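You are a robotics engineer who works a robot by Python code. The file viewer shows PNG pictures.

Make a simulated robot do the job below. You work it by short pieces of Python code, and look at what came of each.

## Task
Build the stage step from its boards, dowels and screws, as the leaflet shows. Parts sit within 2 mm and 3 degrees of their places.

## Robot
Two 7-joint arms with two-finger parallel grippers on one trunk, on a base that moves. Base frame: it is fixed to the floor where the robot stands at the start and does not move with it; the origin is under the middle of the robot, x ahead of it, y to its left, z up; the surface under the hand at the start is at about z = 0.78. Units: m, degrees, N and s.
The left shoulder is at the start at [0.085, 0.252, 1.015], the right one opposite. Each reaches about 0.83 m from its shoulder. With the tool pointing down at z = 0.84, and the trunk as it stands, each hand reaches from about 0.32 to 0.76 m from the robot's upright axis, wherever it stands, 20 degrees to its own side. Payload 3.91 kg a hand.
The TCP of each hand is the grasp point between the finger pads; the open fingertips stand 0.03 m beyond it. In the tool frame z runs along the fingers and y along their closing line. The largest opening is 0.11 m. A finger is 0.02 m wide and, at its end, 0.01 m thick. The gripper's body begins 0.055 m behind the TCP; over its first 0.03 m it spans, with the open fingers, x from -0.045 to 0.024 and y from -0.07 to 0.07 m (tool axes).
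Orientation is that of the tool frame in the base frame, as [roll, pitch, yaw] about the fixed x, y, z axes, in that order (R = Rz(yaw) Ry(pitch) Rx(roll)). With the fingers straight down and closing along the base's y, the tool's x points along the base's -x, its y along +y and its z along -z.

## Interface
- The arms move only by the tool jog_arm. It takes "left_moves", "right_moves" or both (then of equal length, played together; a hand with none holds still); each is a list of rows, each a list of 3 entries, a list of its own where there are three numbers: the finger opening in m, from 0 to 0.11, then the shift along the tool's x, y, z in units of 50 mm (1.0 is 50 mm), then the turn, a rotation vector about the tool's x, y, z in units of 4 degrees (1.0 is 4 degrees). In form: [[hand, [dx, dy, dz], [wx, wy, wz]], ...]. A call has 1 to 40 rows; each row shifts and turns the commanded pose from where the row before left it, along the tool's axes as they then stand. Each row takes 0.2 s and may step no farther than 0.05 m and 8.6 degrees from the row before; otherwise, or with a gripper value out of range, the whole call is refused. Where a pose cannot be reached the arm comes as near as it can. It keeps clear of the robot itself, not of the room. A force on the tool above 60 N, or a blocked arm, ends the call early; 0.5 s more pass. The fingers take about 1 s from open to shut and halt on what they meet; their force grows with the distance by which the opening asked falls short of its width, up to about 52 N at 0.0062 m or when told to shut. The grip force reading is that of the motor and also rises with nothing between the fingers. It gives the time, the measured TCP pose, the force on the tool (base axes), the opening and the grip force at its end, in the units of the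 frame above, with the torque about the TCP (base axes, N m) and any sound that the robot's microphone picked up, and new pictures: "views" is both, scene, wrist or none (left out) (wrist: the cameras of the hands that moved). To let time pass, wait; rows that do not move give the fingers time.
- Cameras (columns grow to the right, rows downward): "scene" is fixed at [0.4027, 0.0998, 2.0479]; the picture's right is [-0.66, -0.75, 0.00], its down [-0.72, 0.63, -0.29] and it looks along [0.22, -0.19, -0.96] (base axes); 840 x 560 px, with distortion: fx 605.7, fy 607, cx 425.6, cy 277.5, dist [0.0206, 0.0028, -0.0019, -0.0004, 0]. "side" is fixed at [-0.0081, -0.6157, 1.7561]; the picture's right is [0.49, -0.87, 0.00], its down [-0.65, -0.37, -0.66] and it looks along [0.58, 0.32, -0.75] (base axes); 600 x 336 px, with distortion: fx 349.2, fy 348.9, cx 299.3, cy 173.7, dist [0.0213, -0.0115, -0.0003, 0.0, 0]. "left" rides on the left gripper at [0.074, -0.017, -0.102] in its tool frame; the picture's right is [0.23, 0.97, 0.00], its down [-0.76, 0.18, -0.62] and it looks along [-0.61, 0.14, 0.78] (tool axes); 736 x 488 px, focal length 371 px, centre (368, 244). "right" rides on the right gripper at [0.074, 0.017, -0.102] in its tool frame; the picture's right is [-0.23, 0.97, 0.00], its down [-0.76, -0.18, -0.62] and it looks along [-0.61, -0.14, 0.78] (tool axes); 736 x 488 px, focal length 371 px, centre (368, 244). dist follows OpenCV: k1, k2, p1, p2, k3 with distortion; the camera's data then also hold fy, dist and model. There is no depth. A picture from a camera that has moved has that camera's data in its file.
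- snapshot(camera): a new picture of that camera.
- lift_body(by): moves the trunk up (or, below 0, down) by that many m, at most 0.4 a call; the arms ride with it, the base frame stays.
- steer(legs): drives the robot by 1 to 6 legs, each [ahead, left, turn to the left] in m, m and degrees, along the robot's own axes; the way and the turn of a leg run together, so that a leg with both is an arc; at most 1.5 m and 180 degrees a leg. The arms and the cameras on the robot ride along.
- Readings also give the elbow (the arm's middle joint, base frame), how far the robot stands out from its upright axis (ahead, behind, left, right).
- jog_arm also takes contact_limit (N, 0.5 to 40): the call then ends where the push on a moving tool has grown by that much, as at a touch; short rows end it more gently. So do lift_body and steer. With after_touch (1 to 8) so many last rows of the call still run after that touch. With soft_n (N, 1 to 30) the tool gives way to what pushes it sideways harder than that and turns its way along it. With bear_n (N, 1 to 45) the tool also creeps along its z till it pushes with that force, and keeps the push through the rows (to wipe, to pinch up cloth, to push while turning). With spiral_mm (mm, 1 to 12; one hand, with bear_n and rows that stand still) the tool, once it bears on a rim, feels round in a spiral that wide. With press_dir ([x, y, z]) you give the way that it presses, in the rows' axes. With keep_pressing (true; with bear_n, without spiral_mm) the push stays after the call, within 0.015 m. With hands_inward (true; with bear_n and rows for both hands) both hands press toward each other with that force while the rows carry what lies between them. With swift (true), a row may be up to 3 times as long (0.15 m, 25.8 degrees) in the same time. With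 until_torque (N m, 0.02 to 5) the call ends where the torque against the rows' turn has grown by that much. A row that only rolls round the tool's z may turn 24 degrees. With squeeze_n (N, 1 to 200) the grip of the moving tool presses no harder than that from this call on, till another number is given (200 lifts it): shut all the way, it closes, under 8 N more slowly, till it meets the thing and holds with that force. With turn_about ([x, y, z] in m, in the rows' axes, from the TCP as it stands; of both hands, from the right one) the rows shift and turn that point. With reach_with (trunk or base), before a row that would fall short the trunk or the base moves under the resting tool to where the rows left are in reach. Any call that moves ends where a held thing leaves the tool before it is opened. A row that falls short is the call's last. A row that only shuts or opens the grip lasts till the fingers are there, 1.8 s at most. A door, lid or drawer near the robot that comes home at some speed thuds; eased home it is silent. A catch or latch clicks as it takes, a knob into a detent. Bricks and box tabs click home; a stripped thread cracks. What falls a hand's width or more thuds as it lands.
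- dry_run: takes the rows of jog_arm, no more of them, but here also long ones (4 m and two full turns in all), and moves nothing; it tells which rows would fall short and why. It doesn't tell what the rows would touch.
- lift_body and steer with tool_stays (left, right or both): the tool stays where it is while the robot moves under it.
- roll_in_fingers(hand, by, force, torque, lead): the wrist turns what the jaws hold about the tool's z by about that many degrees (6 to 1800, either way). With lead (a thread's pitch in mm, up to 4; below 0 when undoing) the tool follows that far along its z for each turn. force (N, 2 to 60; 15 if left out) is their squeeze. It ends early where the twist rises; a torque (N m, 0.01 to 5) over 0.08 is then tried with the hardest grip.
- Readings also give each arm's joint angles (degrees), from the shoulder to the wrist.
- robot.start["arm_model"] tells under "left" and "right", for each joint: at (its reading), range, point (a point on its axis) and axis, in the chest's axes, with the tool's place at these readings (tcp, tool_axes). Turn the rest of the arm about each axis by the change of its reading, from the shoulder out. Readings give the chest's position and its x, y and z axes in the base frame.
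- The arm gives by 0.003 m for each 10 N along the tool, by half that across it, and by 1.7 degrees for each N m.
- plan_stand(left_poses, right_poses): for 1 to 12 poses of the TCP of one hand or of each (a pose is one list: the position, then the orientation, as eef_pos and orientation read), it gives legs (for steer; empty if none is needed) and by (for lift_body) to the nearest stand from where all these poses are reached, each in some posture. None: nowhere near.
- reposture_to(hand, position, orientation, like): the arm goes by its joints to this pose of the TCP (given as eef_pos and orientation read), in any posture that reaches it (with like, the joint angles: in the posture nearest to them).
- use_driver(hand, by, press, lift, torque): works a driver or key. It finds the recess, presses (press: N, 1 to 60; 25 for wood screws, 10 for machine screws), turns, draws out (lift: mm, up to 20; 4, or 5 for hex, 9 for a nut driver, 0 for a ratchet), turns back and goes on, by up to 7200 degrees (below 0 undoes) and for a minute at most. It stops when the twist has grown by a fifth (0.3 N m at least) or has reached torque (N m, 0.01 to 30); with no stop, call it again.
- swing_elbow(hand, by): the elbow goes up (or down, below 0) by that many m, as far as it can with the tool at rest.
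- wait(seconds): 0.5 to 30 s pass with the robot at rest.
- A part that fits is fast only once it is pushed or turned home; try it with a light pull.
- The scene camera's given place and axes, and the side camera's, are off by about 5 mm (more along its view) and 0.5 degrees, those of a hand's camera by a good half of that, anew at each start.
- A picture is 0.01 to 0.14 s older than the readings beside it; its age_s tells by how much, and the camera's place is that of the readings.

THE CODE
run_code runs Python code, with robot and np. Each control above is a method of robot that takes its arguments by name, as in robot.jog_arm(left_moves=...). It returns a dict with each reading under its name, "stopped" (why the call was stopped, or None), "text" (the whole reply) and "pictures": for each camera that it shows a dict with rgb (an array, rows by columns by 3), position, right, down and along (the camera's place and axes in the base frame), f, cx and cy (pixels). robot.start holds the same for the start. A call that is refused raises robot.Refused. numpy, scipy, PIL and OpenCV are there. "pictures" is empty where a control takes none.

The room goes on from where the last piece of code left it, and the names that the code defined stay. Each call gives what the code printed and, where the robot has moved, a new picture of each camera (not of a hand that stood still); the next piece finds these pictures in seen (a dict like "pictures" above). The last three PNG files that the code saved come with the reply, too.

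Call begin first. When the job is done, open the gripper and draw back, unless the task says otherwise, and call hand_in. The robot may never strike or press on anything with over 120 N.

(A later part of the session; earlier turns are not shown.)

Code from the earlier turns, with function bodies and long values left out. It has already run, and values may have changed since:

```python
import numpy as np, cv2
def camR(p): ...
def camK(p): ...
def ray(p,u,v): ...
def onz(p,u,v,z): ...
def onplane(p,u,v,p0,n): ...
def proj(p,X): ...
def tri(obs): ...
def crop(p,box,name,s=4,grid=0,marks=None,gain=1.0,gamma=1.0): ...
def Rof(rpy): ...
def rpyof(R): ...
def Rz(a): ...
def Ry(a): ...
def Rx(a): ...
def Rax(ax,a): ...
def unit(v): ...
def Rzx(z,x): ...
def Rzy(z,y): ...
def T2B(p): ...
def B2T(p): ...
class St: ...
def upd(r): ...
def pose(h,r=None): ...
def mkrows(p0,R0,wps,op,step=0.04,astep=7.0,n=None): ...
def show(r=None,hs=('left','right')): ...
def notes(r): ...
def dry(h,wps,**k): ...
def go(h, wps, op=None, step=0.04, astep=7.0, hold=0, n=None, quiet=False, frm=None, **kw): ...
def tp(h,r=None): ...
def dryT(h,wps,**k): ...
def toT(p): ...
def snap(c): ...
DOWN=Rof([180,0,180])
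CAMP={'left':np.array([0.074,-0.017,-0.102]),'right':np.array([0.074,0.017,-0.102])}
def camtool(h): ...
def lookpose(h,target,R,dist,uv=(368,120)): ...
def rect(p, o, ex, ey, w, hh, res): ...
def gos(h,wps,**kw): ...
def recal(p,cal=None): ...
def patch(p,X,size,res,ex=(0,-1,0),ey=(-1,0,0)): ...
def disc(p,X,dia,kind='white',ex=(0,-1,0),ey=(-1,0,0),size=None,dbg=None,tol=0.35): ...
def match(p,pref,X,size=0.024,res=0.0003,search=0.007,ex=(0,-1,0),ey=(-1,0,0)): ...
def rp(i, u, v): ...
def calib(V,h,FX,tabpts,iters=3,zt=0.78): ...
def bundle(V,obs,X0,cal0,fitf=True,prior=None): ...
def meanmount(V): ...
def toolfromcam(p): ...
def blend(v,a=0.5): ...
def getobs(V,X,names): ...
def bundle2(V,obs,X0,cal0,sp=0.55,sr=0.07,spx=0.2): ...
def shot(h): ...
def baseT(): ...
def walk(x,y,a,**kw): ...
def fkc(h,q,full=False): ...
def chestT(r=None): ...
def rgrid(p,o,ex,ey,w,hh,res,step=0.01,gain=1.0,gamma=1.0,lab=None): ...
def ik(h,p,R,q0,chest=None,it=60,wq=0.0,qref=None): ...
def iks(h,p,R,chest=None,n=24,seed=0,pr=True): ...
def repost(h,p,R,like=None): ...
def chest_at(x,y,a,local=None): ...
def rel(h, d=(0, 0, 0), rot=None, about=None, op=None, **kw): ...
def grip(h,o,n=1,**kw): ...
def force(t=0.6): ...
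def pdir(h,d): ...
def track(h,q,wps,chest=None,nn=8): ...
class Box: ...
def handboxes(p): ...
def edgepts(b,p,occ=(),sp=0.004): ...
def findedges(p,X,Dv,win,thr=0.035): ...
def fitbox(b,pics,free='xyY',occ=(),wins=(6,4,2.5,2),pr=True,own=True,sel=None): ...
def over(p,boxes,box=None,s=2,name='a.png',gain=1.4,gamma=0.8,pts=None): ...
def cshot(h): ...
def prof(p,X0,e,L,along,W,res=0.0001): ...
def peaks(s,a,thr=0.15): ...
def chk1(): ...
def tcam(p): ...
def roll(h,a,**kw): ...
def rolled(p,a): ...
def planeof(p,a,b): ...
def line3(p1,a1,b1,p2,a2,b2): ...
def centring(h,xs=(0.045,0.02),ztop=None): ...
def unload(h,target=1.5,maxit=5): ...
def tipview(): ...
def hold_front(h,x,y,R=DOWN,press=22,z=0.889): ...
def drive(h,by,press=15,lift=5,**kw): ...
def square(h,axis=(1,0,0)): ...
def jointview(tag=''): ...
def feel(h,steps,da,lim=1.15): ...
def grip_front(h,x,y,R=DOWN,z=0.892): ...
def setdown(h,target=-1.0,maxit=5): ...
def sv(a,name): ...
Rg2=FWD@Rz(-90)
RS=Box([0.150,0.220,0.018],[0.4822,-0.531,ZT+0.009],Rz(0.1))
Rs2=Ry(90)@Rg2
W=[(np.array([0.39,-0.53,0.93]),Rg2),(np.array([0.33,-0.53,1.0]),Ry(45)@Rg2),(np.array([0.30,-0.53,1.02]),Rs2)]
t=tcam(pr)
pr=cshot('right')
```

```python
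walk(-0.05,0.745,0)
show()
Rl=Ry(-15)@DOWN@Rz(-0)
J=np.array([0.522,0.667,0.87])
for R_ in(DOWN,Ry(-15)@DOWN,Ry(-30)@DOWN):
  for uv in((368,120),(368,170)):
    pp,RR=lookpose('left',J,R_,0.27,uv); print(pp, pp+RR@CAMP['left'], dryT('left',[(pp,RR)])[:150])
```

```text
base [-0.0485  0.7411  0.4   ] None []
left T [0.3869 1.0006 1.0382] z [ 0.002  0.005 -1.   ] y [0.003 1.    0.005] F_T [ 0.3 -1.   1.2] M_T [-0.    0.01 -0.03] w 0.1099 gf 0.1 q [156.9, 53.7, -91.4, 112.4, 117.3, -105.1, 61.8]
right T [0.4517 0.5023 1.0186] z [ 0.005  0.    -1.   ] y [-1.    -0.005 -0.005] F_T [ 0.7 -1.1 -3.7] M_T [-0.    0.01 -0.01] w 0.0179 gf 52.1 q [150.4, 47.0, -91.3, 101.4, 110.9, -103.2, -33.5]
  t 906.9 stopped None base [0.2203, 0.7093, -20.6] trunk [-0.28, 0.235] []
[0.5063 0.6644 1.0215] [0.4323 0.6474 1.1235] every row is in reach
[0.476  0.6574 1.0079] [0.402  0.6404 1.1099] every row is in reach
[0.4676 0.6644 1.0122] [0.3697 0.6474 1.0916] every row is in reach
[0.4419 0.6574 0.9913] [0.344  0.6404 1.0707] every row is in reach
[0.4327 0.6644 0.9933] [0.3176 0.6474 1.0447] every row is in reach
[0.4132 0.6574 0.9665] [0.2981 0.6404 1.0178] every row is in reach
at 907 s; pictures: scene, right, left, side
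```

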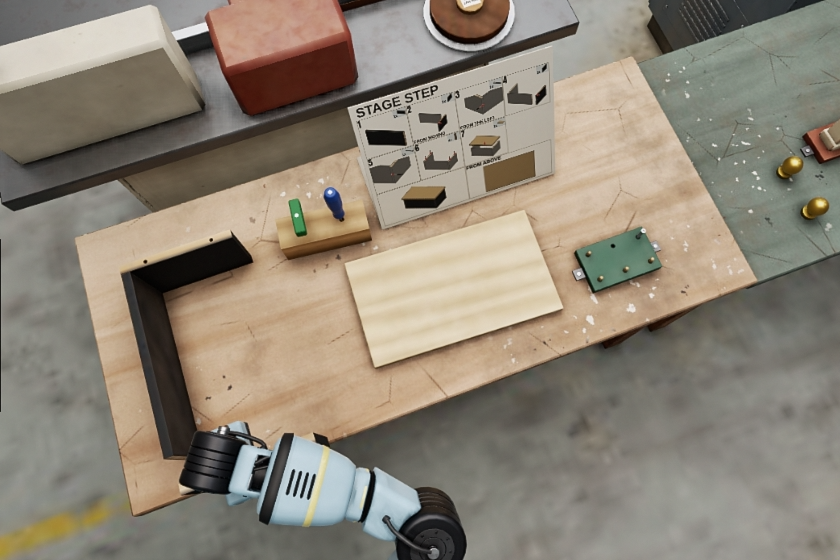

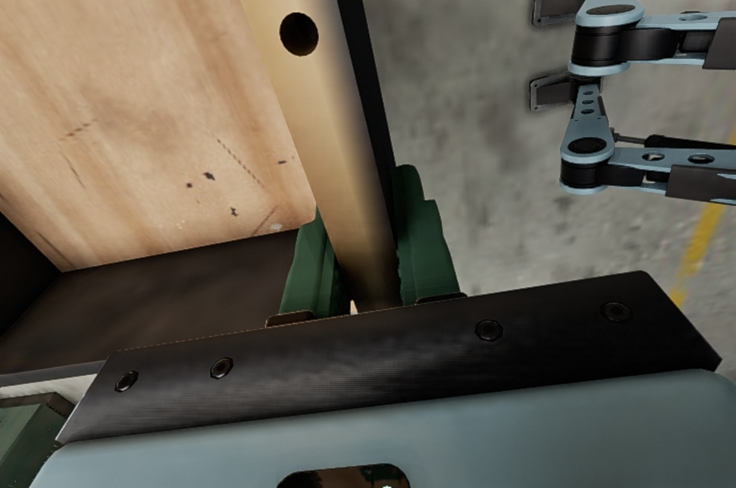

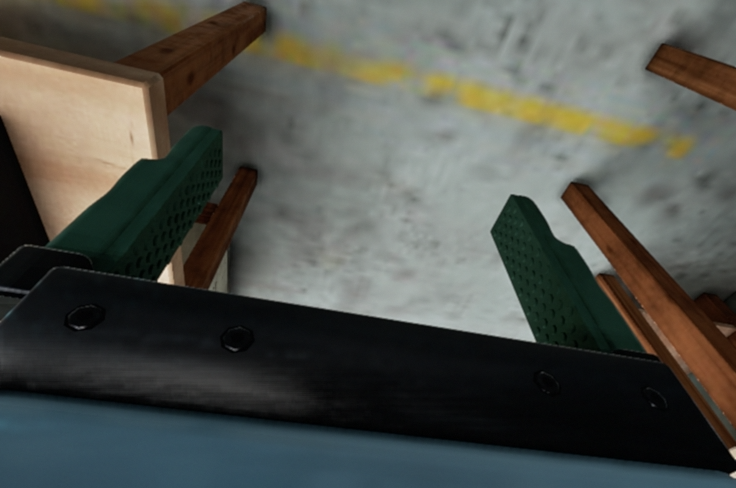

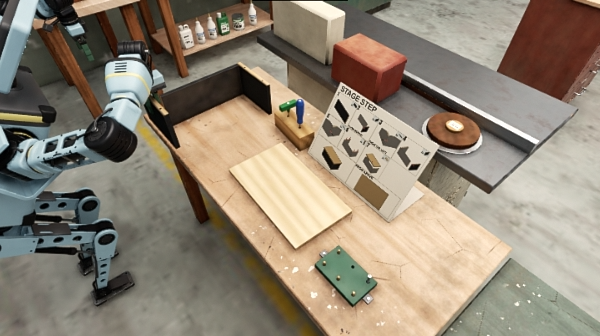

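```python
gos('right',[(np.array([0.47,0.545,0.96]),Rs2),(np.array([0.495,0.553,0.926]),Rs2)],step=0.02)
Rl=Ry(-30)@DOWN
gos('left',[(np.array([0.41,0.80,1.02]),Ry(-20)@DOWN),(np.array([0.42,0.70,0.995]),Rl)],step=0.03)
show()
pl=cshot('left'); print(pl['position'])
sv(crop(pl,(0,0,736,400),None,2,grid=50,gain=1.5,gamma=0.7),'a.png')
```

```text
right T [0.4944 0.5541 0.9246] z [ 0.002  0.005 -1.   ] y [-1.     0.002 -0.002] F_T [ 0.2 -0.2 -4.3] M_T [0. 0. 0.] w 0.0179 gf 52.3 q [141.1, 38.8, -95.5, 97.5, 103.2, -92.9, -31.1]
  t 909.3 stopped None base [0.2207, 0.7092, -20.6] trunk [-0.28, 0.235] ["right joints allow a turn about the tool's z of: [210.0, -140.0]"]
left T [0.4193 0.6993 0.9944] z [ 0.498 -0.    -0.867] y [ 0.  1. -0.] F_T [0.1 0.3 0.2] M_T [-0.04  0.01 -0.01] w 0.1099 gf 0.0 q [151.5, 7.1, -90.3, 105.6, 86.7, -90.1, 98.3]
  t 912.0 stopped None base [0.2207, 0.7092, -20.6] trunk [-0.28, 0.235] ["left joints allow a turn about the tool's z of: [270.0, -70.0]"]
left T [0.4193 0.6993 0.9944] z [ 0.498 -0.    -0.867] y [ 0.  1. -0.] F_T [0.1 0.3 0.2] M_T [-0.04  0.01 -0.01] w 0.1099 gf 0.0 q [151.5, 7.1, -90.3, 105.6, 86.7, -90.1, 98.3]
right T [0.4944 0.554  0.9247] z [ 0.002  0.005 -1.   ] y [-1.     0.002 -0.002] F_T [-0.  -0.5 -4.2] M_T [-0.04  0.02 -0.02] w 0.0179 gf 52.0 q [140.9, 38.8, -95.6, 97.5, 103.0, -92.7, -31.2]
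  t 912.0 stopped None base [0.2207, 0.7092, -20.6] trunk [-0.28, 0.235] ["left joints allow a turn about the tool's z of: [270.0, -70.0]"]
[0.3085 0.6818 1.0449]
at 912 s; pictures: scene, right, left, side, a.png
```

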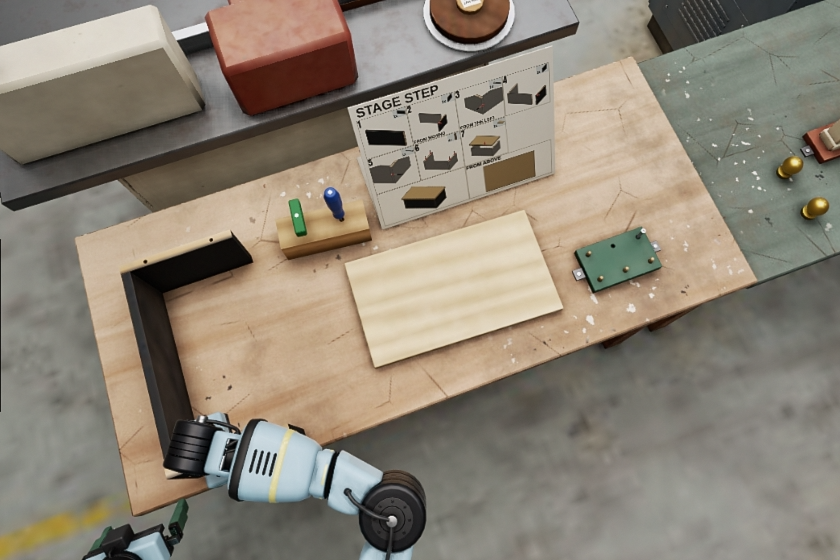

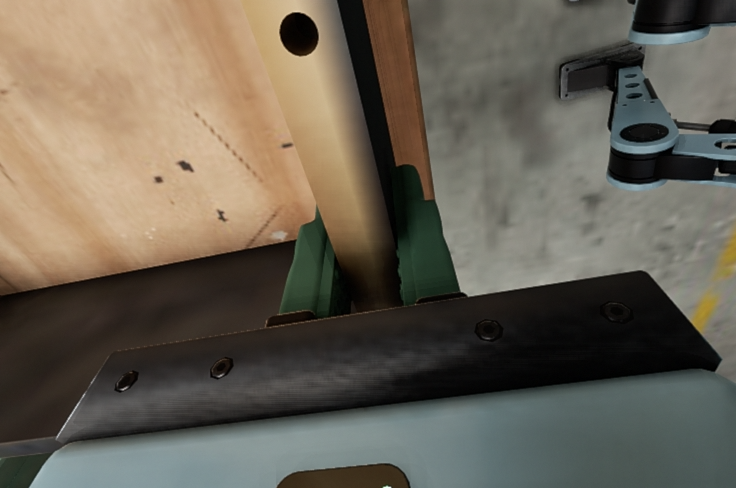

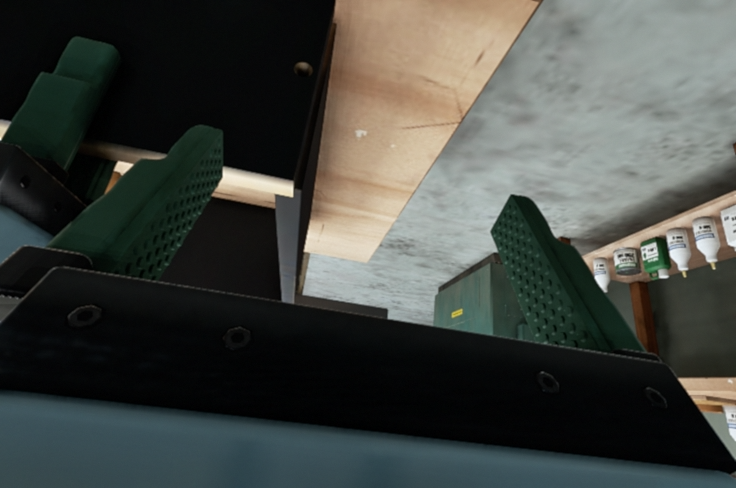

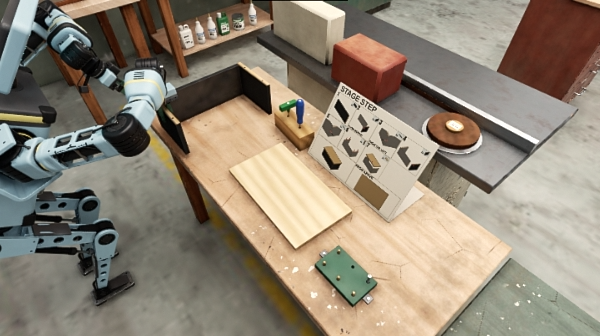

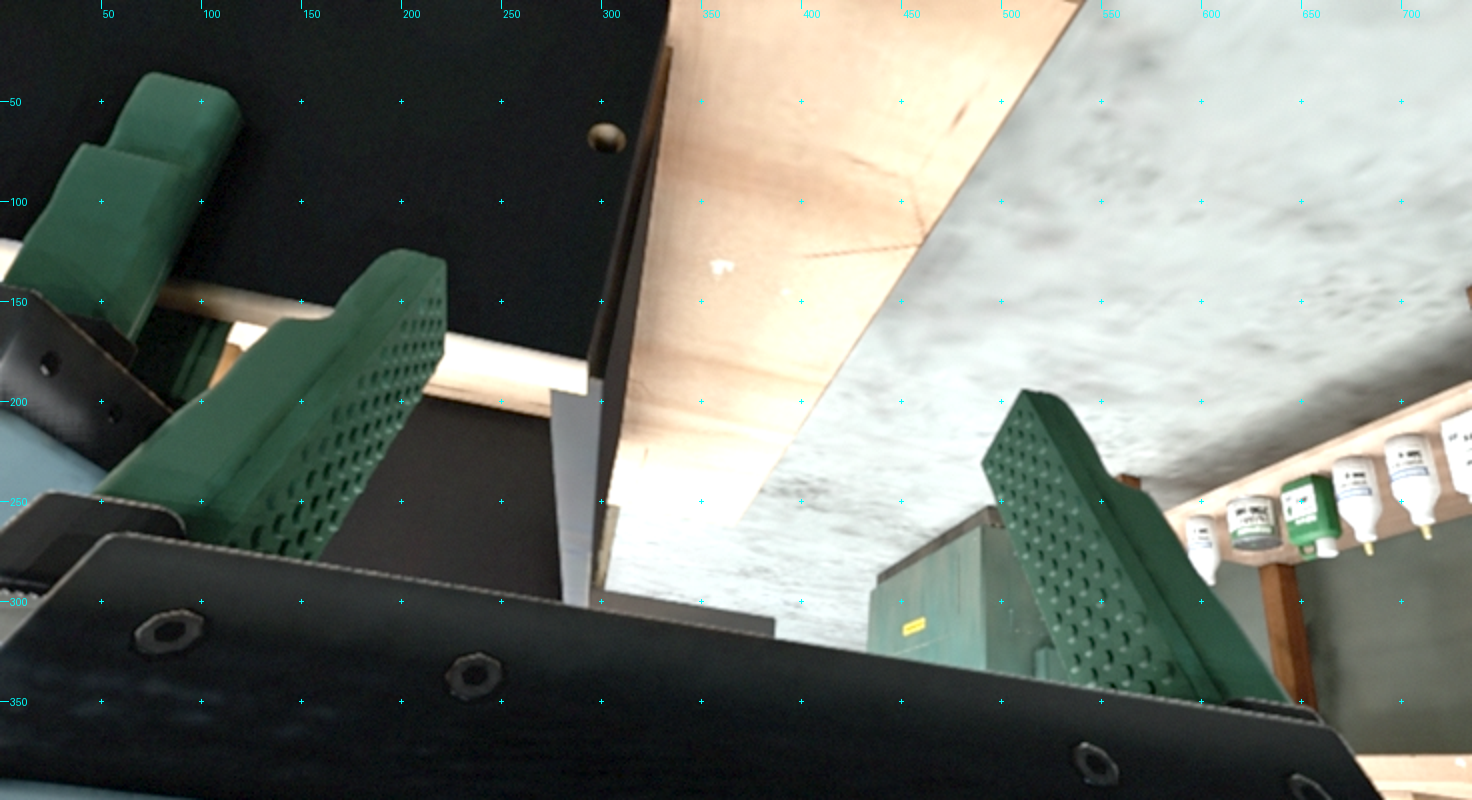

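```python
def ymeas(p,x,zs,y0=0.664,L=0.03,W=0.008,thr=0.4):
    for z in zs:
        s,a=prof(p,np.array([x,y0,z]),(0,1,0),L,(0,0,1),W); print('x %.4f z %.3f'%(x,z),[(round(y0+u,4),g) for u,g in peaks(s,a,thr)])
xs=tp('right')[0][0]-0.009
print('side outer'); ymeas(pl,xs,(0.93,0.90,0.87,0.845))
print('front end'); ymeas(pl,0.522,(0.92,0.89,0.86,0.83,0.80))
for x in(0.56,0.65,0.8):
    s,a=prof(pl,np.array([x,0.66,0.9303]),(0,1,0),0.035,(1,0,0),0.02); print('front top',x,[(round(0.66+u,4),g) for u,g in peaks(s,a,0.4)])
print('hole',onplane(pl,302.5,68.5,(xs,0,0),(1,0,0)))
sv(crop(pl,(250,0,370,220),None,5,grid=10,gain=2,gamma=0.6),'a.png')
```

```text
side outer
x 0.4854 z 0.930 [(0.6652, 1.77), (0.667, 1.3), (0.6706, 2.94), (0.6745, 0.84), (0.6757, 11.26), (0.6769, 0.72)]
x 0.4854 z 0.900 [(0.6654, 1.87), (0.6671, 2.09), (0.6691, 0.59), (0.6705, 3.34), (0.6728, 1.12), (0.6741, 10.47), (0.6756, 1.15), (0.6772, 0.96)]
x 0.4854 z 0.870 [(0.6514, 3.05), (0.6532, 0.64), (0.6543, 0.66), (0.6556, 0.55), (0.6584, 1.89), (0.6601, 1.42), (0.6618, 2.62), (0.6655, 2.07), (0.6673, 1.13), (0.669, 0.85), (0.6704, 2.16), (0.6713, 0.69), (0.6725, 9.03), (0.674, 1.14), (0.6752, 0.7), (0.6762, 0.67)]
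x 0.4854 z 0.845 [(0.6656, 2.05), (0.667, 1.21), (0.6681, 0.74), (0.6697, 1.51), (0.6712, 9.67), (0.6727, 0.64), (0.6738, 0.84), (0.6751, 0.58), (0.6761, 0.67)]
front end
x 0.5220 z 0.920 [(0.6615, 2.54), (0.6628, 0.86), (0.6639, 1.33), (0.6682, 2.44), (0.6738, 0.82), (0.6752, 9.58), (0.6767, 0.54), (0.6781, 0.48)]
x 0.5220 z 0.890 [(0.6619, 1.71), (0.6639, 1.39), (0.6663, 0.42), (0.6681, 2.9), (0.6722, 0.87), (0.6736, 9.19), (0.6752, 1.04), (0.6772, 0.64), (0.6785, 0.55)]
x 0.5220 z 0.860 [(0.662, 1.84), (0.6641, 2.1), (0.6666, 0.48), (0.6681, 3.07), (0.6704, 0.87), (0.672, 8.56), (0.6736, 0.99), (0.6751, 0.68), (0.6758, 0.65), (0.6773, 0.51)]
x 0.5220 z 0.830 [(0.6494, 1.09), (0.6538, 2.83), (0.6572, 1.84), (0.6622, 1.96), (0.664, 0.63), (0.6665, 0.85), (0.668, 1.45), (0.6705, 7.64), (0.6721, 1.02), (0.6734, 0.52), (0.6751, 0.51)]
x 0.5220 z 0.800 [(0.6623, 1.72), (0.6641, 1.23), (0.6656, 0.79), (0.6672, 1.48), (0.6688, 8.53), (0.6707, 0.52), (0.672, 0.64), (0.6738, 0.6), (0.6749, 0.51), (0.6784, 0.77)]
front top 0.56 [(0.6496, 2.55), (0.6501, 2.65), (0.6523, 0.55), (0.6678, 5.52), (0.6741, 1.08), (0.6756, 11.34)]
front top 0.65 [(0.6479, 0.59), (0.6503, 6.88), (0.6521, 0.52), (0.653, 0.64), (0.6542, 0.42), (0.6682, 5.11), (0.672, 0.53), (0.6742, 7.27), (0.6769, 0.71)]
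front top 0.8 [(0.6474, 0.72), (0.6496, 6.48), (0.6507, 4.99), (0.6533, 0.8), (0.6545, 0.69), (0.6658, 1.25), (0.6683, 4.8), (0.6692, 5.05), (0.672, 1.93), (0.6732, 2.03), (0.6765, 1.83)]
hole [0.4854 0.6562 0.8694]
at 912 s; pictures: a.png
```

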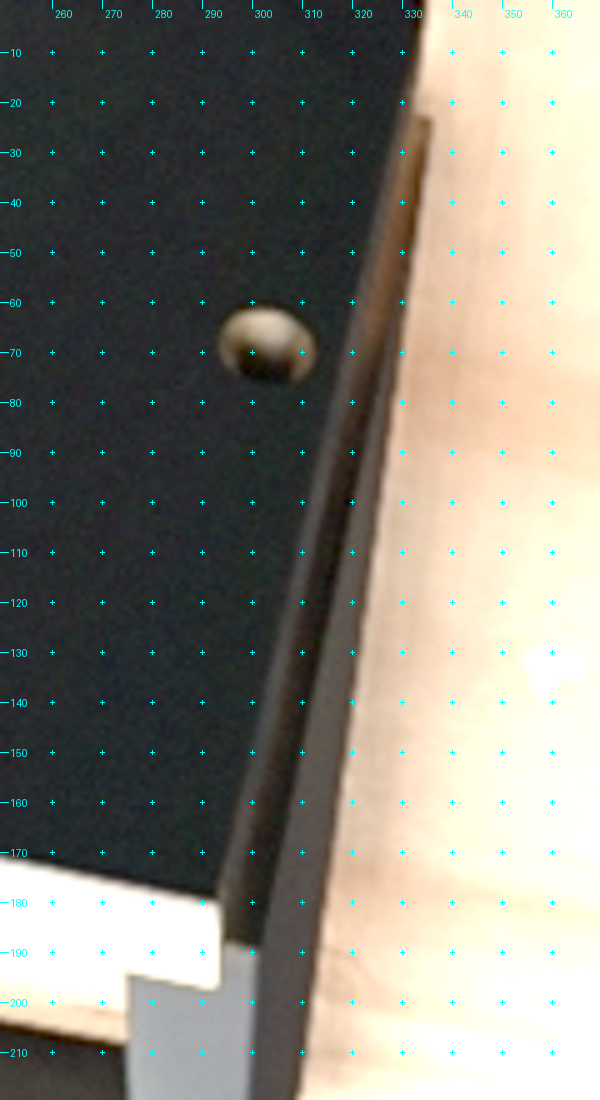

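```python
p0,R0=tp('right')
Rt=Rz(0.15)@Rs2
gos('right',[(np.array([0.510,p0[1]+0.0027,0.914]),Rt)],step=0.006,contact_limit=3)
force()
pl=cshot('left')
xs=tp('right')[0][0]-0.009
print('side outer'); ymeas(pl,xs,(0.92,0.89,0.865,0.835,0.81),L=0.02,y0=0.668)
print('front end'); ymeas(pl,0.522,(0.92,0.89,0.86,0.83,0.80),L=0.02,y0=0.668)
sv(crop(pl,(250,0,370,220),None,5,grid=10,gain=2,gamma=0.6),'a.png')
```

```text
right T [0.5094 0.556  0.9152] z [-0.003 -0.005 -1.   ] y [-1.    -0.007  0.003] F_T [ 0.1  0.5 -4.4] M_T [-0.01 -0.01  0.  ] w 0.0179 gf 52.1 q [139.4, 36.8, -96.0, 93.6, 101.9, -92.5, -33.7]
  t 913.3 stopped None base [0.2207, 0.7092, -20.6] trunk [-0.28, 0.235] ["right joints allow a turn about the tool's z of: [210.0, -140.0]"]
left F [ 0.1  0.  -0.3] M [-0.01 -0.01 -0.02] right F [-0.3 -0.1 -3.8] M [-0.03 -0.03  0.  ]
side outer
x 0.5006 z 0.920 [(0.6661, 2.22), (0.6677, 3.42), (0.6689, 3.26), (0.6737, 1.03), (0.675, 11.25), (0.6764, 1.05), (0.6773, 0.45)]
x 0.5006 z 0.890 [(0.6661, 2.54), (0.6676, 3.67), (0.6689, 3.62), (0.6719, 0.82), (0.6734, 9.85), (0.6751, 0.84), (0.6767, 1.18)]
x 0.5006 z 0.865 [(0.6604, 0.88), (0.662, 1.01), (0.6661, 2.57), (0.6676, 3.56), (0.6689, 3.36), (0.6705, 1.21), (0.6719, 9.38), (0.6736, 0.87), (0.6747, 0.41), (0.6759, 0.83)]
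x 0.5006 z 0.835 [(0.6659, 2.09), (0.6676, 2.24), (0.6702, 10.19), (0.6719, 0.94), (0.6729, 0.43)]
x 0.5006 z 0.810 [(0.6658, 1.26), (0.6688, 7.72), (0.6706, 0.62), (0.6726, 1.04), (0.6757, 0.51), (0.6776, 0.59)]
front end
x 0.5220 z 0.920 [(0.6637, 1.31), (0.6659, 3.56), (0.6675, 3.29), (0.6737, 0.81), (0.6751, 10.15), (0.6765, 0.54), (0.6776, 0.52)]
x 0.5220 z 0.890 [(0.6643, 2.09), (0.666, 3.41), (0.6675, 3.35), (0.6719, 0.92), (0.6734, 9.96), (0.675, 1.16), (0.6769, 0.87)]
x 0.5220 z 0.860 [(0.6642, 2.2), (0.666, 2.98), (0.6674, 3.3), (0.6701, 0.99), (0.6716, 9.33), (0.6734, 1.08), (0.6749, 0.93), (0.6772, 0.5)]
x 0.5220 z 0.830 [(0.6584, 0.69), (0.6642, 2.4), (0.6659, 3.16), (0.6674, 2.69), (0.6685, 0.76), (0.67, 8.15), (0.6715, 1.25), (0.673, 0.71), (0.6746, 0.58)]
x 0.5220 z 0.800 [(0.6641, 1.96), (0.6662, 2.03), (0.6682, 9.41), (0.67, 0.89), (0.6713, 0.73), (0.6775, 0.74)]
at 914 s; pictures: scene, right, side, a.png
```

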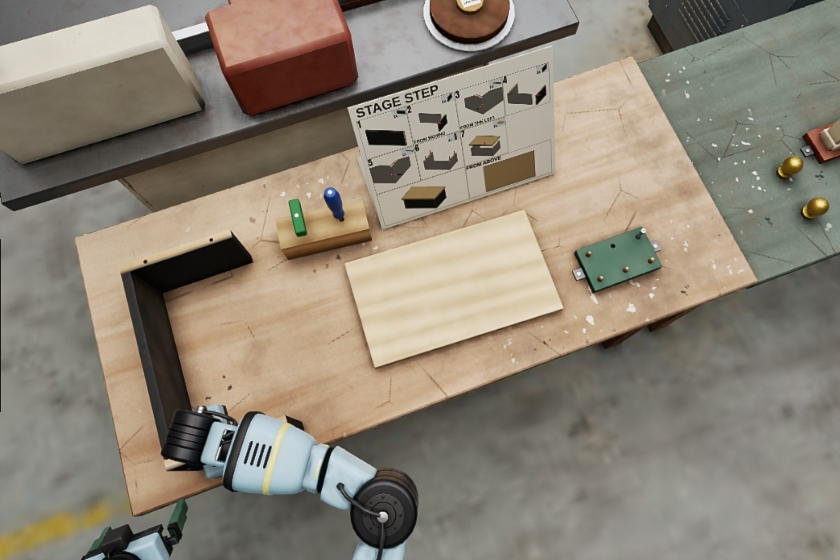

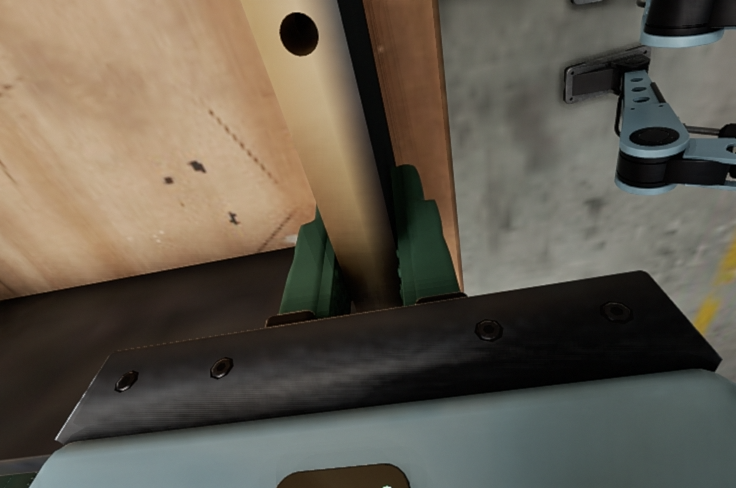

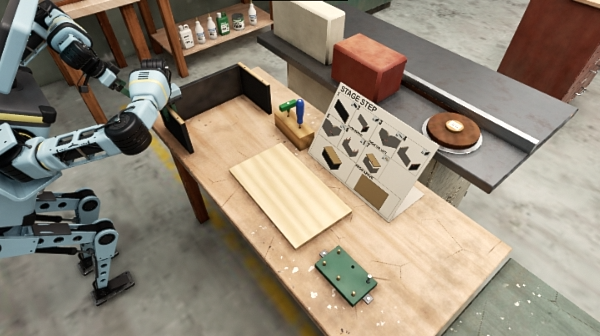

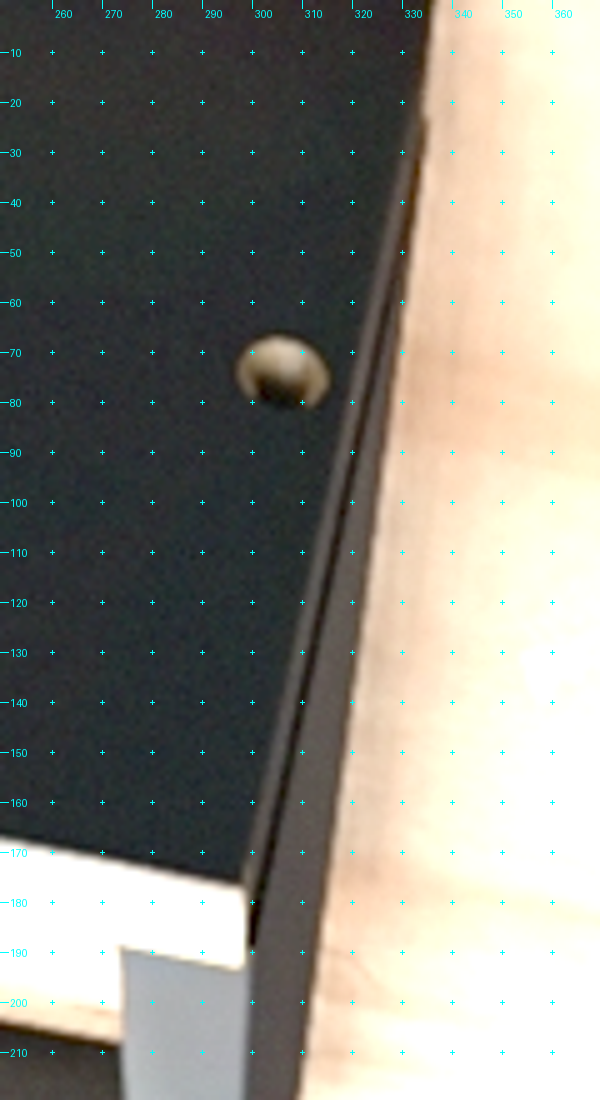

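```python
rel('right',(0.0015,0.0017,-0.002),contact_limit=3)
force()
def flush():
    global pl
    pl=cshot('left'); xs=tp('right')[0][0]-0.009
    print('side outer'); ymeas(pl,xs,(0.92,0.89,0.84),L=0.014,y0=0.668,thr=1)
    print('front end'); ymeas(pl,0.522,(0.92,0.89,0.84),L=0.014,y0=0.668,thr=1)
    for x in(0.535,0.56):
        s,a=prof(pl,np.array([x,0.66,0.9303]),(0,1,0),0.03,(1,0,0),0.015); print('front top',x,[(round(0.66+u,4),g) for u,g in peaks(s,a,1)])
    s,a=prof(pl,np.array([xs+0.009,0.664,0.9303]),(0,1,0),0.016,(1,0,0),0.010); print('side top',[(round(0.664+u,4),g) for u,g in peaks(s,a,1)])
    sv(crop(pl,(260,0,360,230),None,5,grid=10,gain=2,gamma=0.6),'a.png')
    sv(crop(pl,(260,160,330,220),None,12,grid=10,gain=1,gamma=0.8),'b.png')
flush()
```

```text
right T [0.5107 0.5571 0.9127] z [-0.002 -0.002 -1.   ] y [-1.    -0.005  0.002] F_T [ 0.7 -0.2 -3.4] M_T [0.   0.   0.01] w 0.0179 gf 52.0 q [139.1, 36.5, -95.9, 93.3, 101.7, -92.3, -33.7]
  t 914.5 stopped None base [0.2207, 0.7092, -20.6] trunk [-0.28, 0.235] ["right joints allow a turn about the tool's z of: [210.0, -140.0]"]
left F [0.1 0.4 0.4] M [ 0.02  0.01 -0.02] right F [-0.1  0.1 -3.9] M [-0.   -0.02  0.01]
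side outer
x 0.5016 z 0.920 [(0.6682, 2.19), (0.6746, 6.44)]
x 0.5016 z 0.890 [(0.6682, 2.09), (0.6734, 9.21)]
x 0.5016 z 0.840 [(0.6681, 2.13), (0.6705, 9.26)]
front end
x 0.5220 z 0.920 [(0.6676, 4.07), (0.6746, 5.9)]
x 0.5220 z 0.890 [(0.6668, 2.01), (0.6734, 9.45)]
x 0.5220 z 0.840 [(0.6628, 2.62), (0.6667, 2.28), (0.6689, 1.23), (0.6705, 7.8), (0.6723, 1.11)]
front top 0.535 [(0.6498, 15.08), (0.6513, 1.25), (0.6669, 5.64)]
front top 0.56 [(0.6494, 3.25), (0.667, 5.46), (0.6741, 1.0)]
side top [(0.6682, 15.87), (0.6698, 1.25)]
at 915 s; pictures: scene, side, a.png, b.png
```

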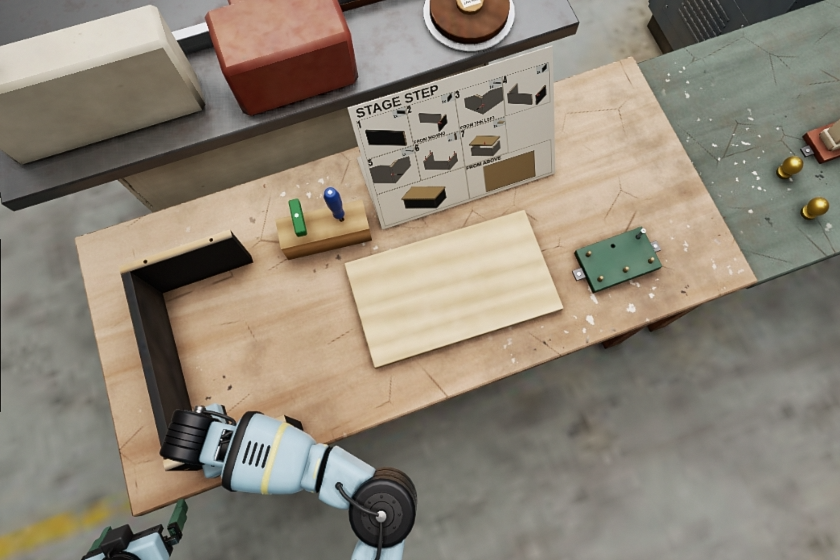

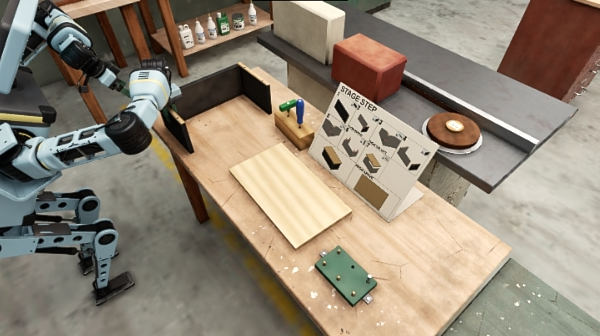

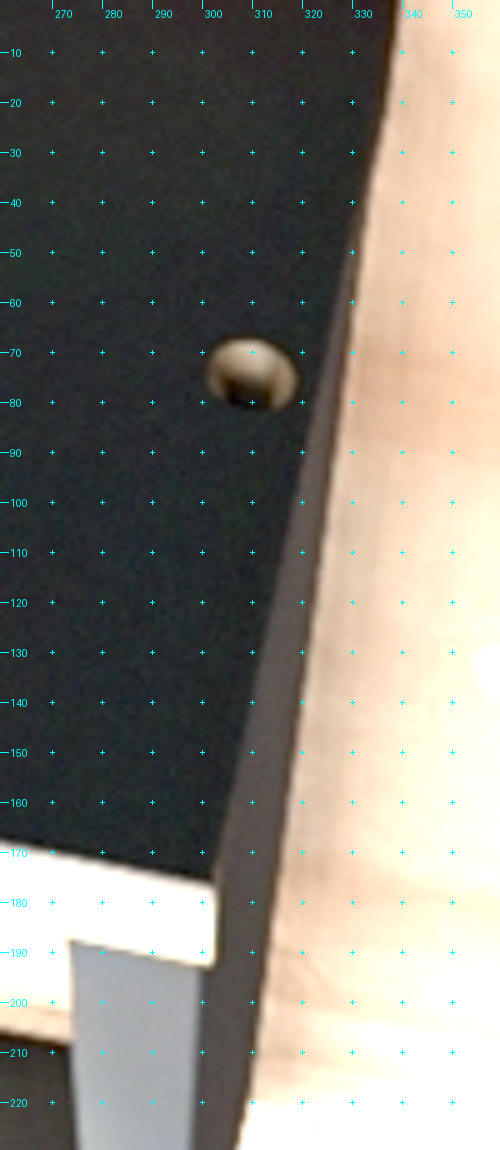

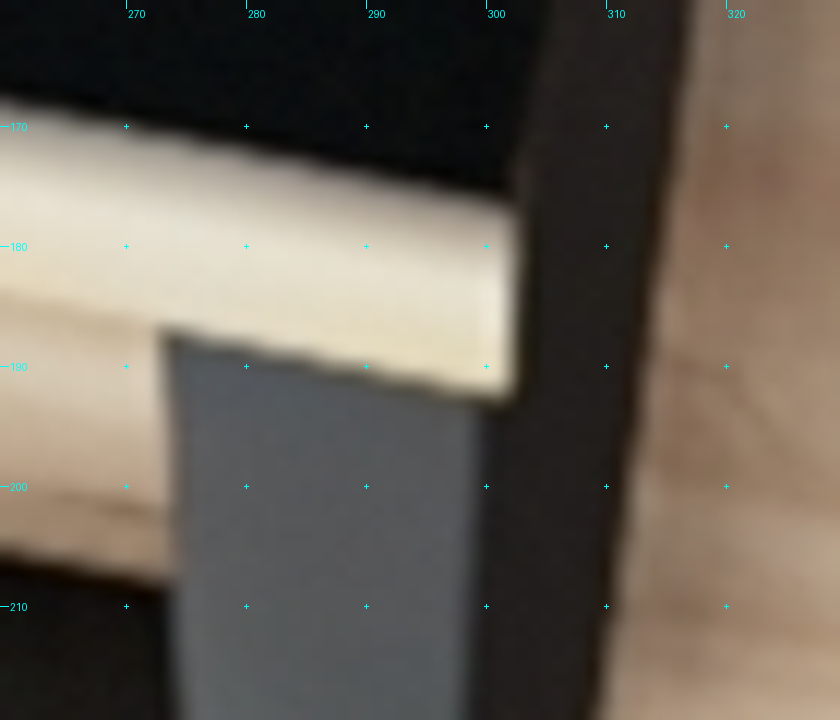

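```python
rel('right',(0.002,-0.0009,-0.0008),contact_limit=2)
force()
flush()
```

```text
right T [0.5135 0.5579 0.912 ] z [-0.003 -0.004 -1.   ] y [-1.    -0.007  0.003] F_T [ 0.  -0.3 -3.9] M_T [-0.   -0.02  0.  ] w 0.0179 gf 52.3 q [138.9, 36.3, -96.0, 92.8, 101.6, -92.2, -34.1]
  t 915.8 stopped None base [0.2207, 0.7092, -20.6] trunk [-0.28, 0.235] ["right joints allow a turn about the tool's z of: [210.0, -140.0]"]
left F [ 0.  -0.   0.4] M [-0.   -0.02  0.02] right F [ 0.1  0.3 -3.8] M [-0.05  0.    0.  ]
side outer
x 0.5044 z 0.920 [(0.6679, 2.04), (0.6746, 6.02)]
x 0.5044 z 0.890 [(0.6679, 2.16), (0.6734, 9.03)]
x 0.5044 z 0.840 [(0.6679, 2.01), (0.6705, 8.8), (0.672, 1.05)]
front end
x 0.5220 z 0.920 [(0.6675, 4.07), (0.6746, 5.8)]
x 0.5220 z 0.890 [(0.6666, 2.05), (0.6734, 9.2)]
x 0.5220 z 0.840 [(0.6627, 3.13), (0.6666, 2.04), (0.6689, 1.21), (0.6705, 7.74), (0.6723, 1.11)]
front top 0.535 [(0.6498, 15.11), (0.6513, 1.16), (0.667, 5.65)]
front top 0.56 [(0.6495, 3.27), (0.667, 5.45), (0.674, 1.1)]
side top [(0.6666, 1.4), (0.6682, 22.86), (0.6698, 1.43)]
at 916 s; pictures: scene, side, a.png, b.png
```

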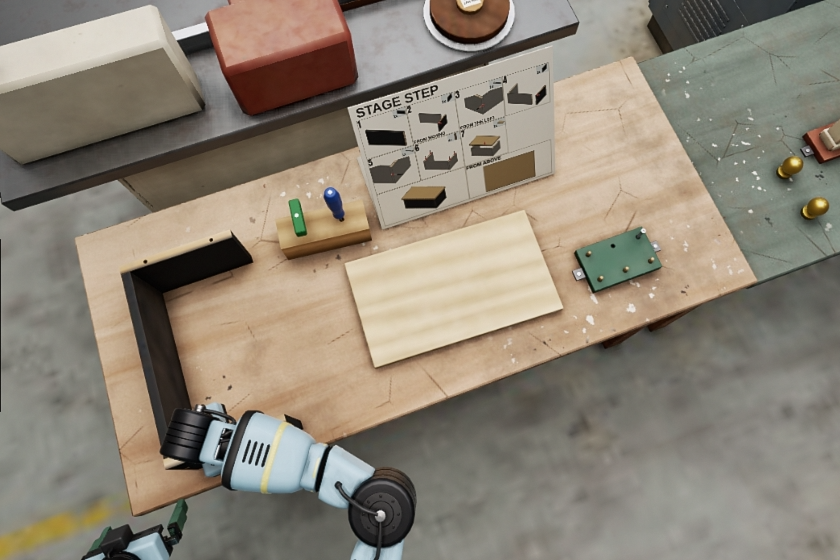

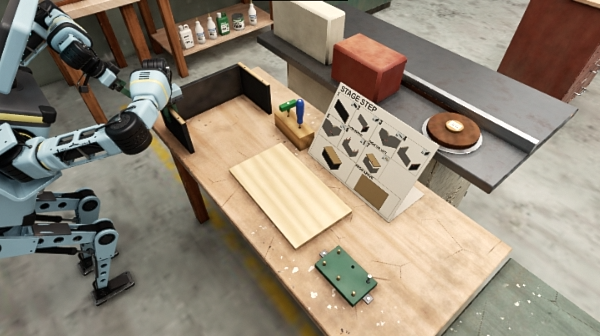

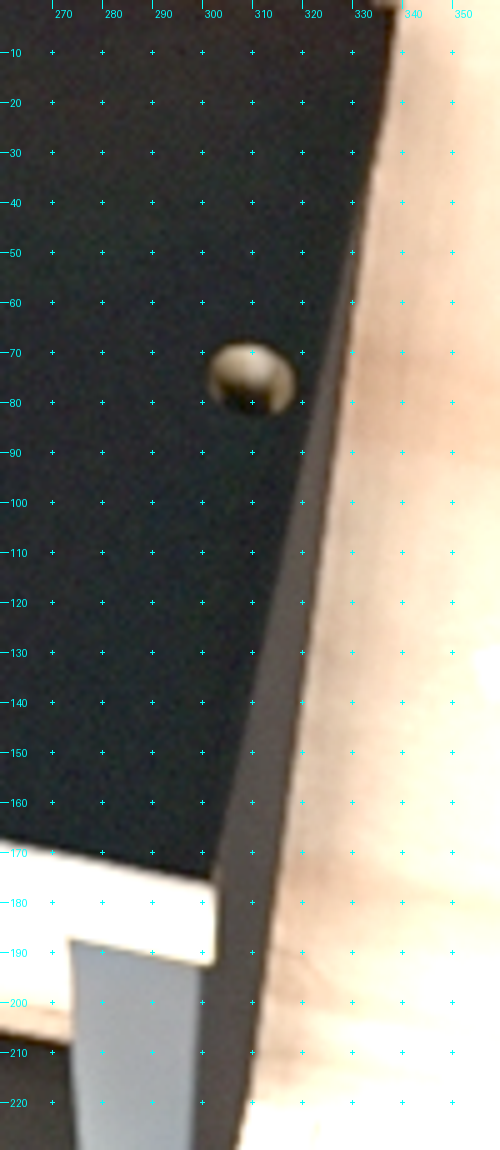

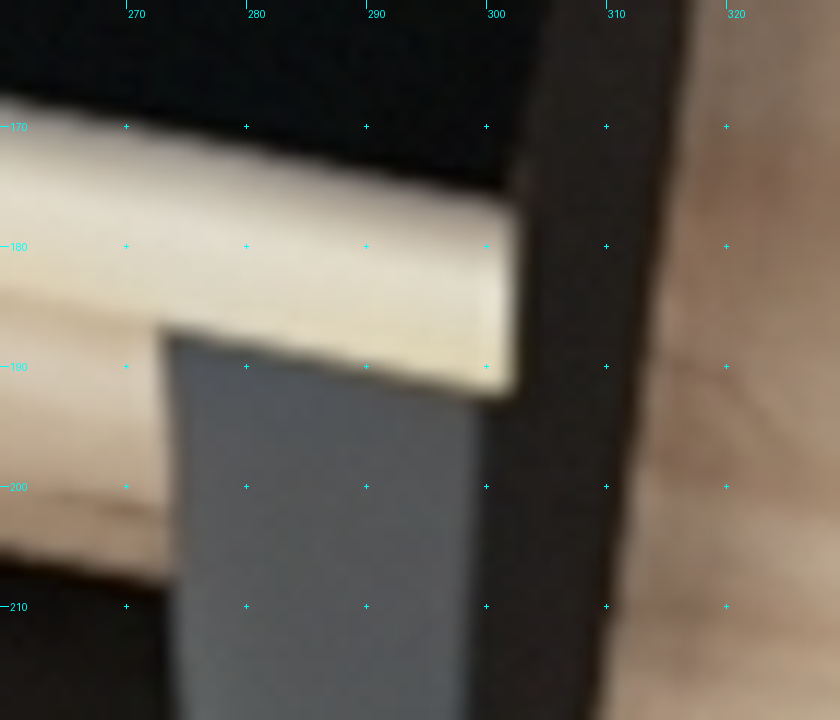

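```python
rel('right',(0.0013,-0.0012,-0.0003),contact_limit=2)
force()
flush()
```

```text
right T [0.5134 0.5568 0.9118] z [-0.002 -0.002 -1.   ] y [-1.    -0.01   0.002] F_T [-1.6  0.2 -3.9] M_T [-0.05 -0.05  0.07] w 0.0179 gf 52.3 q [138.9, 36.3, -95.9, 92.6, 101.5, -92.2, -34.6]
  t 917.1 stopped None base [0.2207, 0.7092, -20.6] trunk [-0.28, 0.235] ["right joints allow a turn about the tool's z of: [210.0, -130.0]"]
left F [-0.2  0.1 -0.1] M [-0.01  0.02  0.01] right F [-1.4  0.  -3.9] M [-0.02 -0.06  0.13]
side outer
x 0.5047 z 0.920 [(0.6673, 2.01), (0.6746, 6.05)]
x 0.5047 z 0.890 [(0.6673, 2.14), (0.6734, 8.88)]
x 0.5047 z 0.840 [(0.6672, 1.85), (0.6705, 8.57)]
front end
x 0.5220 z 0.920 [(0.6655, 1.44), (0.6668, 3.35), (0.6746, 5.98)]
x 0.5220 z 0.890 [(0.666, 1.86), (0.6734, 8.76)]
x 0.5220 z 0.840 [(0.662, 4.03), (0.666, 2.12), (0.669, 1.11), (0.6705, 7.68), (0.6722, 1.02)]
front top 0.535 [(0.6497, 14.35), (0.667, 5.48)]
front top 0.56 [(0.6495, 2.96), (0.667, 5.3), (0.674, 1.1)]
side top [(0.666, 1.65), (0.6676, 23.08), (0.6692, 1.08)]
at 918 s; pictures: scene, side, a.png, b.png
```

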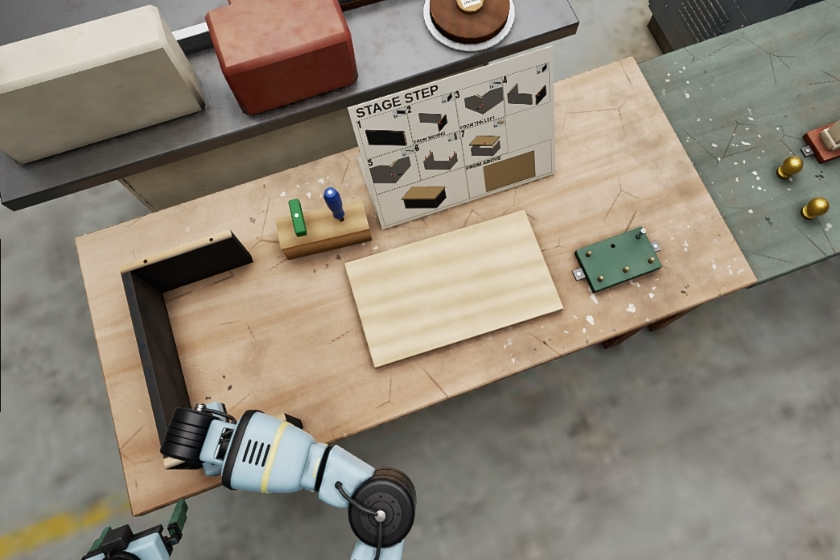

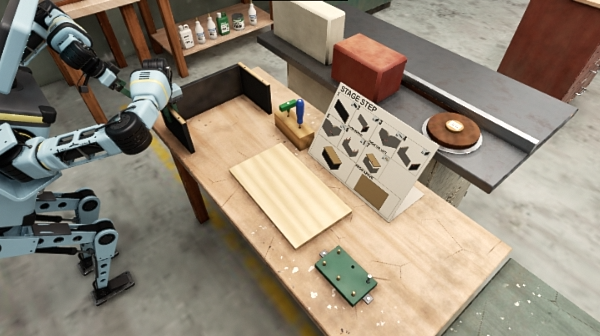

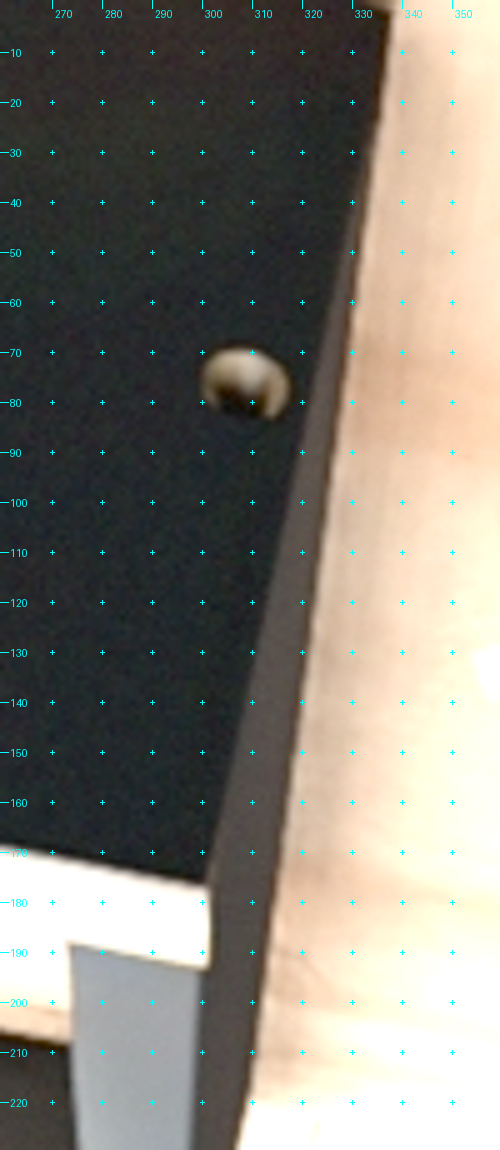

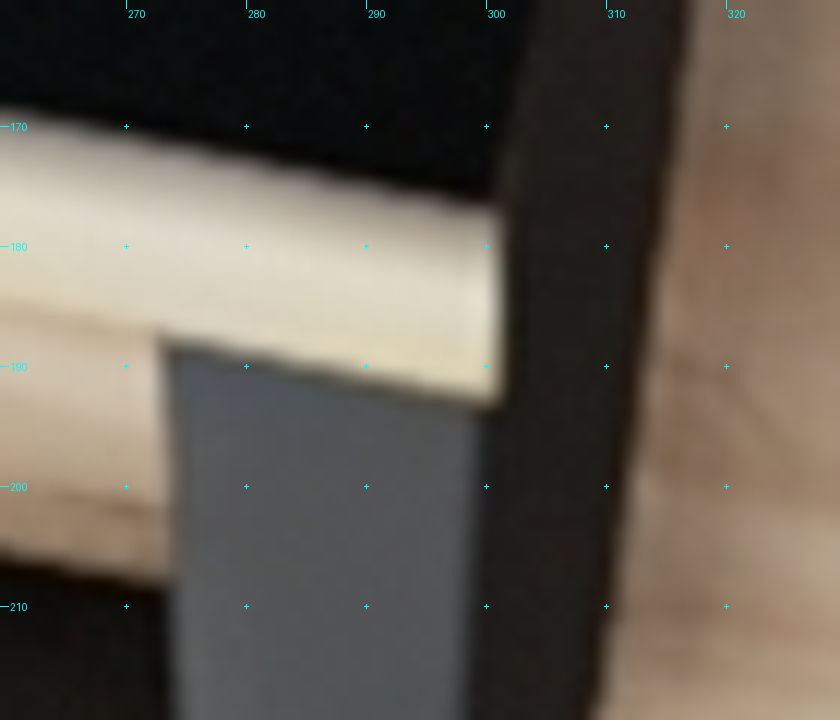

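```python
for i in range(5):
    f=force()['right'][0]
    if f[2]>-0.8: break
    rel('right',(0,0,-0.0009))
flush()
```

```text
left F [ 0.4 -0.  -0.4] M [ 0.02  0.01 -0.04] right F [-1.6  0.3 -3.7] M [ 0.02 -0.05  0.13]
right T [0.5152 0.5555 0.9111] z [-0.007 -0.002 -1.   ] y [-1.    -0.009  0.007] F_T [-1.3  0.3 -2.9] M_T [ 0.08 -0.08  0.19] w 0.0179 gf 52.1 q [138.8, 36.4, -95.9, 92.6, 101.4, -92.1, -34.4]
  t 918.7 stopped None base [0.2207, 0.7092, -20.6] trunk [-0.28, 0.235] ["right joints allow a turn about the tool's z of: [210.0, -130.0]"]
left F [ 0.5 -0.1  0.1] M [ 0.02 -0.02  0.01] right F [-1.3 -0.5 -2.8] M [ 0.05 -0.04  0.14]
right T [0.5152 0.5555 0.911 ] z [-0.005 -0.002 -1.   ] y [-1.    -0.009  0.005] F_T [-0.8 -0.4 -0.3] M_T [0.02 0.04 0.08] w 0.0179 gf 51.9 q [138.8, 36.4, -95.9, 92.6, 101.4, -92.1, -34.4]
  t 919.7 stopped None base [0.2207, 0.7092, -20.6] trunk [-0.28, 0.235] ["right joints allow a turn about the tool's z of: [210.0, -130.0]"]
left F [-0.2  0.   0.1] M [0.01 0.   0.01] right F [-0.7 -0.5 -0.4] M [-0.   -0.04  0.09]
side outer
x 0.5062 z 0.920 [(0.6669, 2.35), (0.6746, 6.74)]
x 0.5062 z 0.890 [(0.6669, 2.17), (0.6719, 1.01), (0.6733, 9.26)]
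x 0.5062 z 0.840 [(0.6669, 1.99), (0.6704, 8.3)]
front end
x 0.5220 z 0.920 [(0.6652, 1.47), (0.6665, 6.41), (0.6746, 6.9)]
x 0.5220 z 0.890 [(0.6657, 2.1), (0.6733, 9.48)]
x 0.5220 z 0.840 [(0.6618, 3.7), (0.6657, 2.32), (0.6689, 1.13), (0.6704, 8.5), (0.6722, 1.16)]
front top 0.535 [(0.6481, 1.05), (0.6497, 16.56), (0.6511, 1.25), (0.6669, 6.1), (0.6741, 1.01)]
front top 0.56 [(0.6488, 2.44), (0.6495, 2.71), (0.6669, 6.06)]
side top [(0.6658, 1.37), (0.6676, 26.52), (0.6692, 1.06)]
at 920 s; pictures: scene, side, a.png, b.png
```

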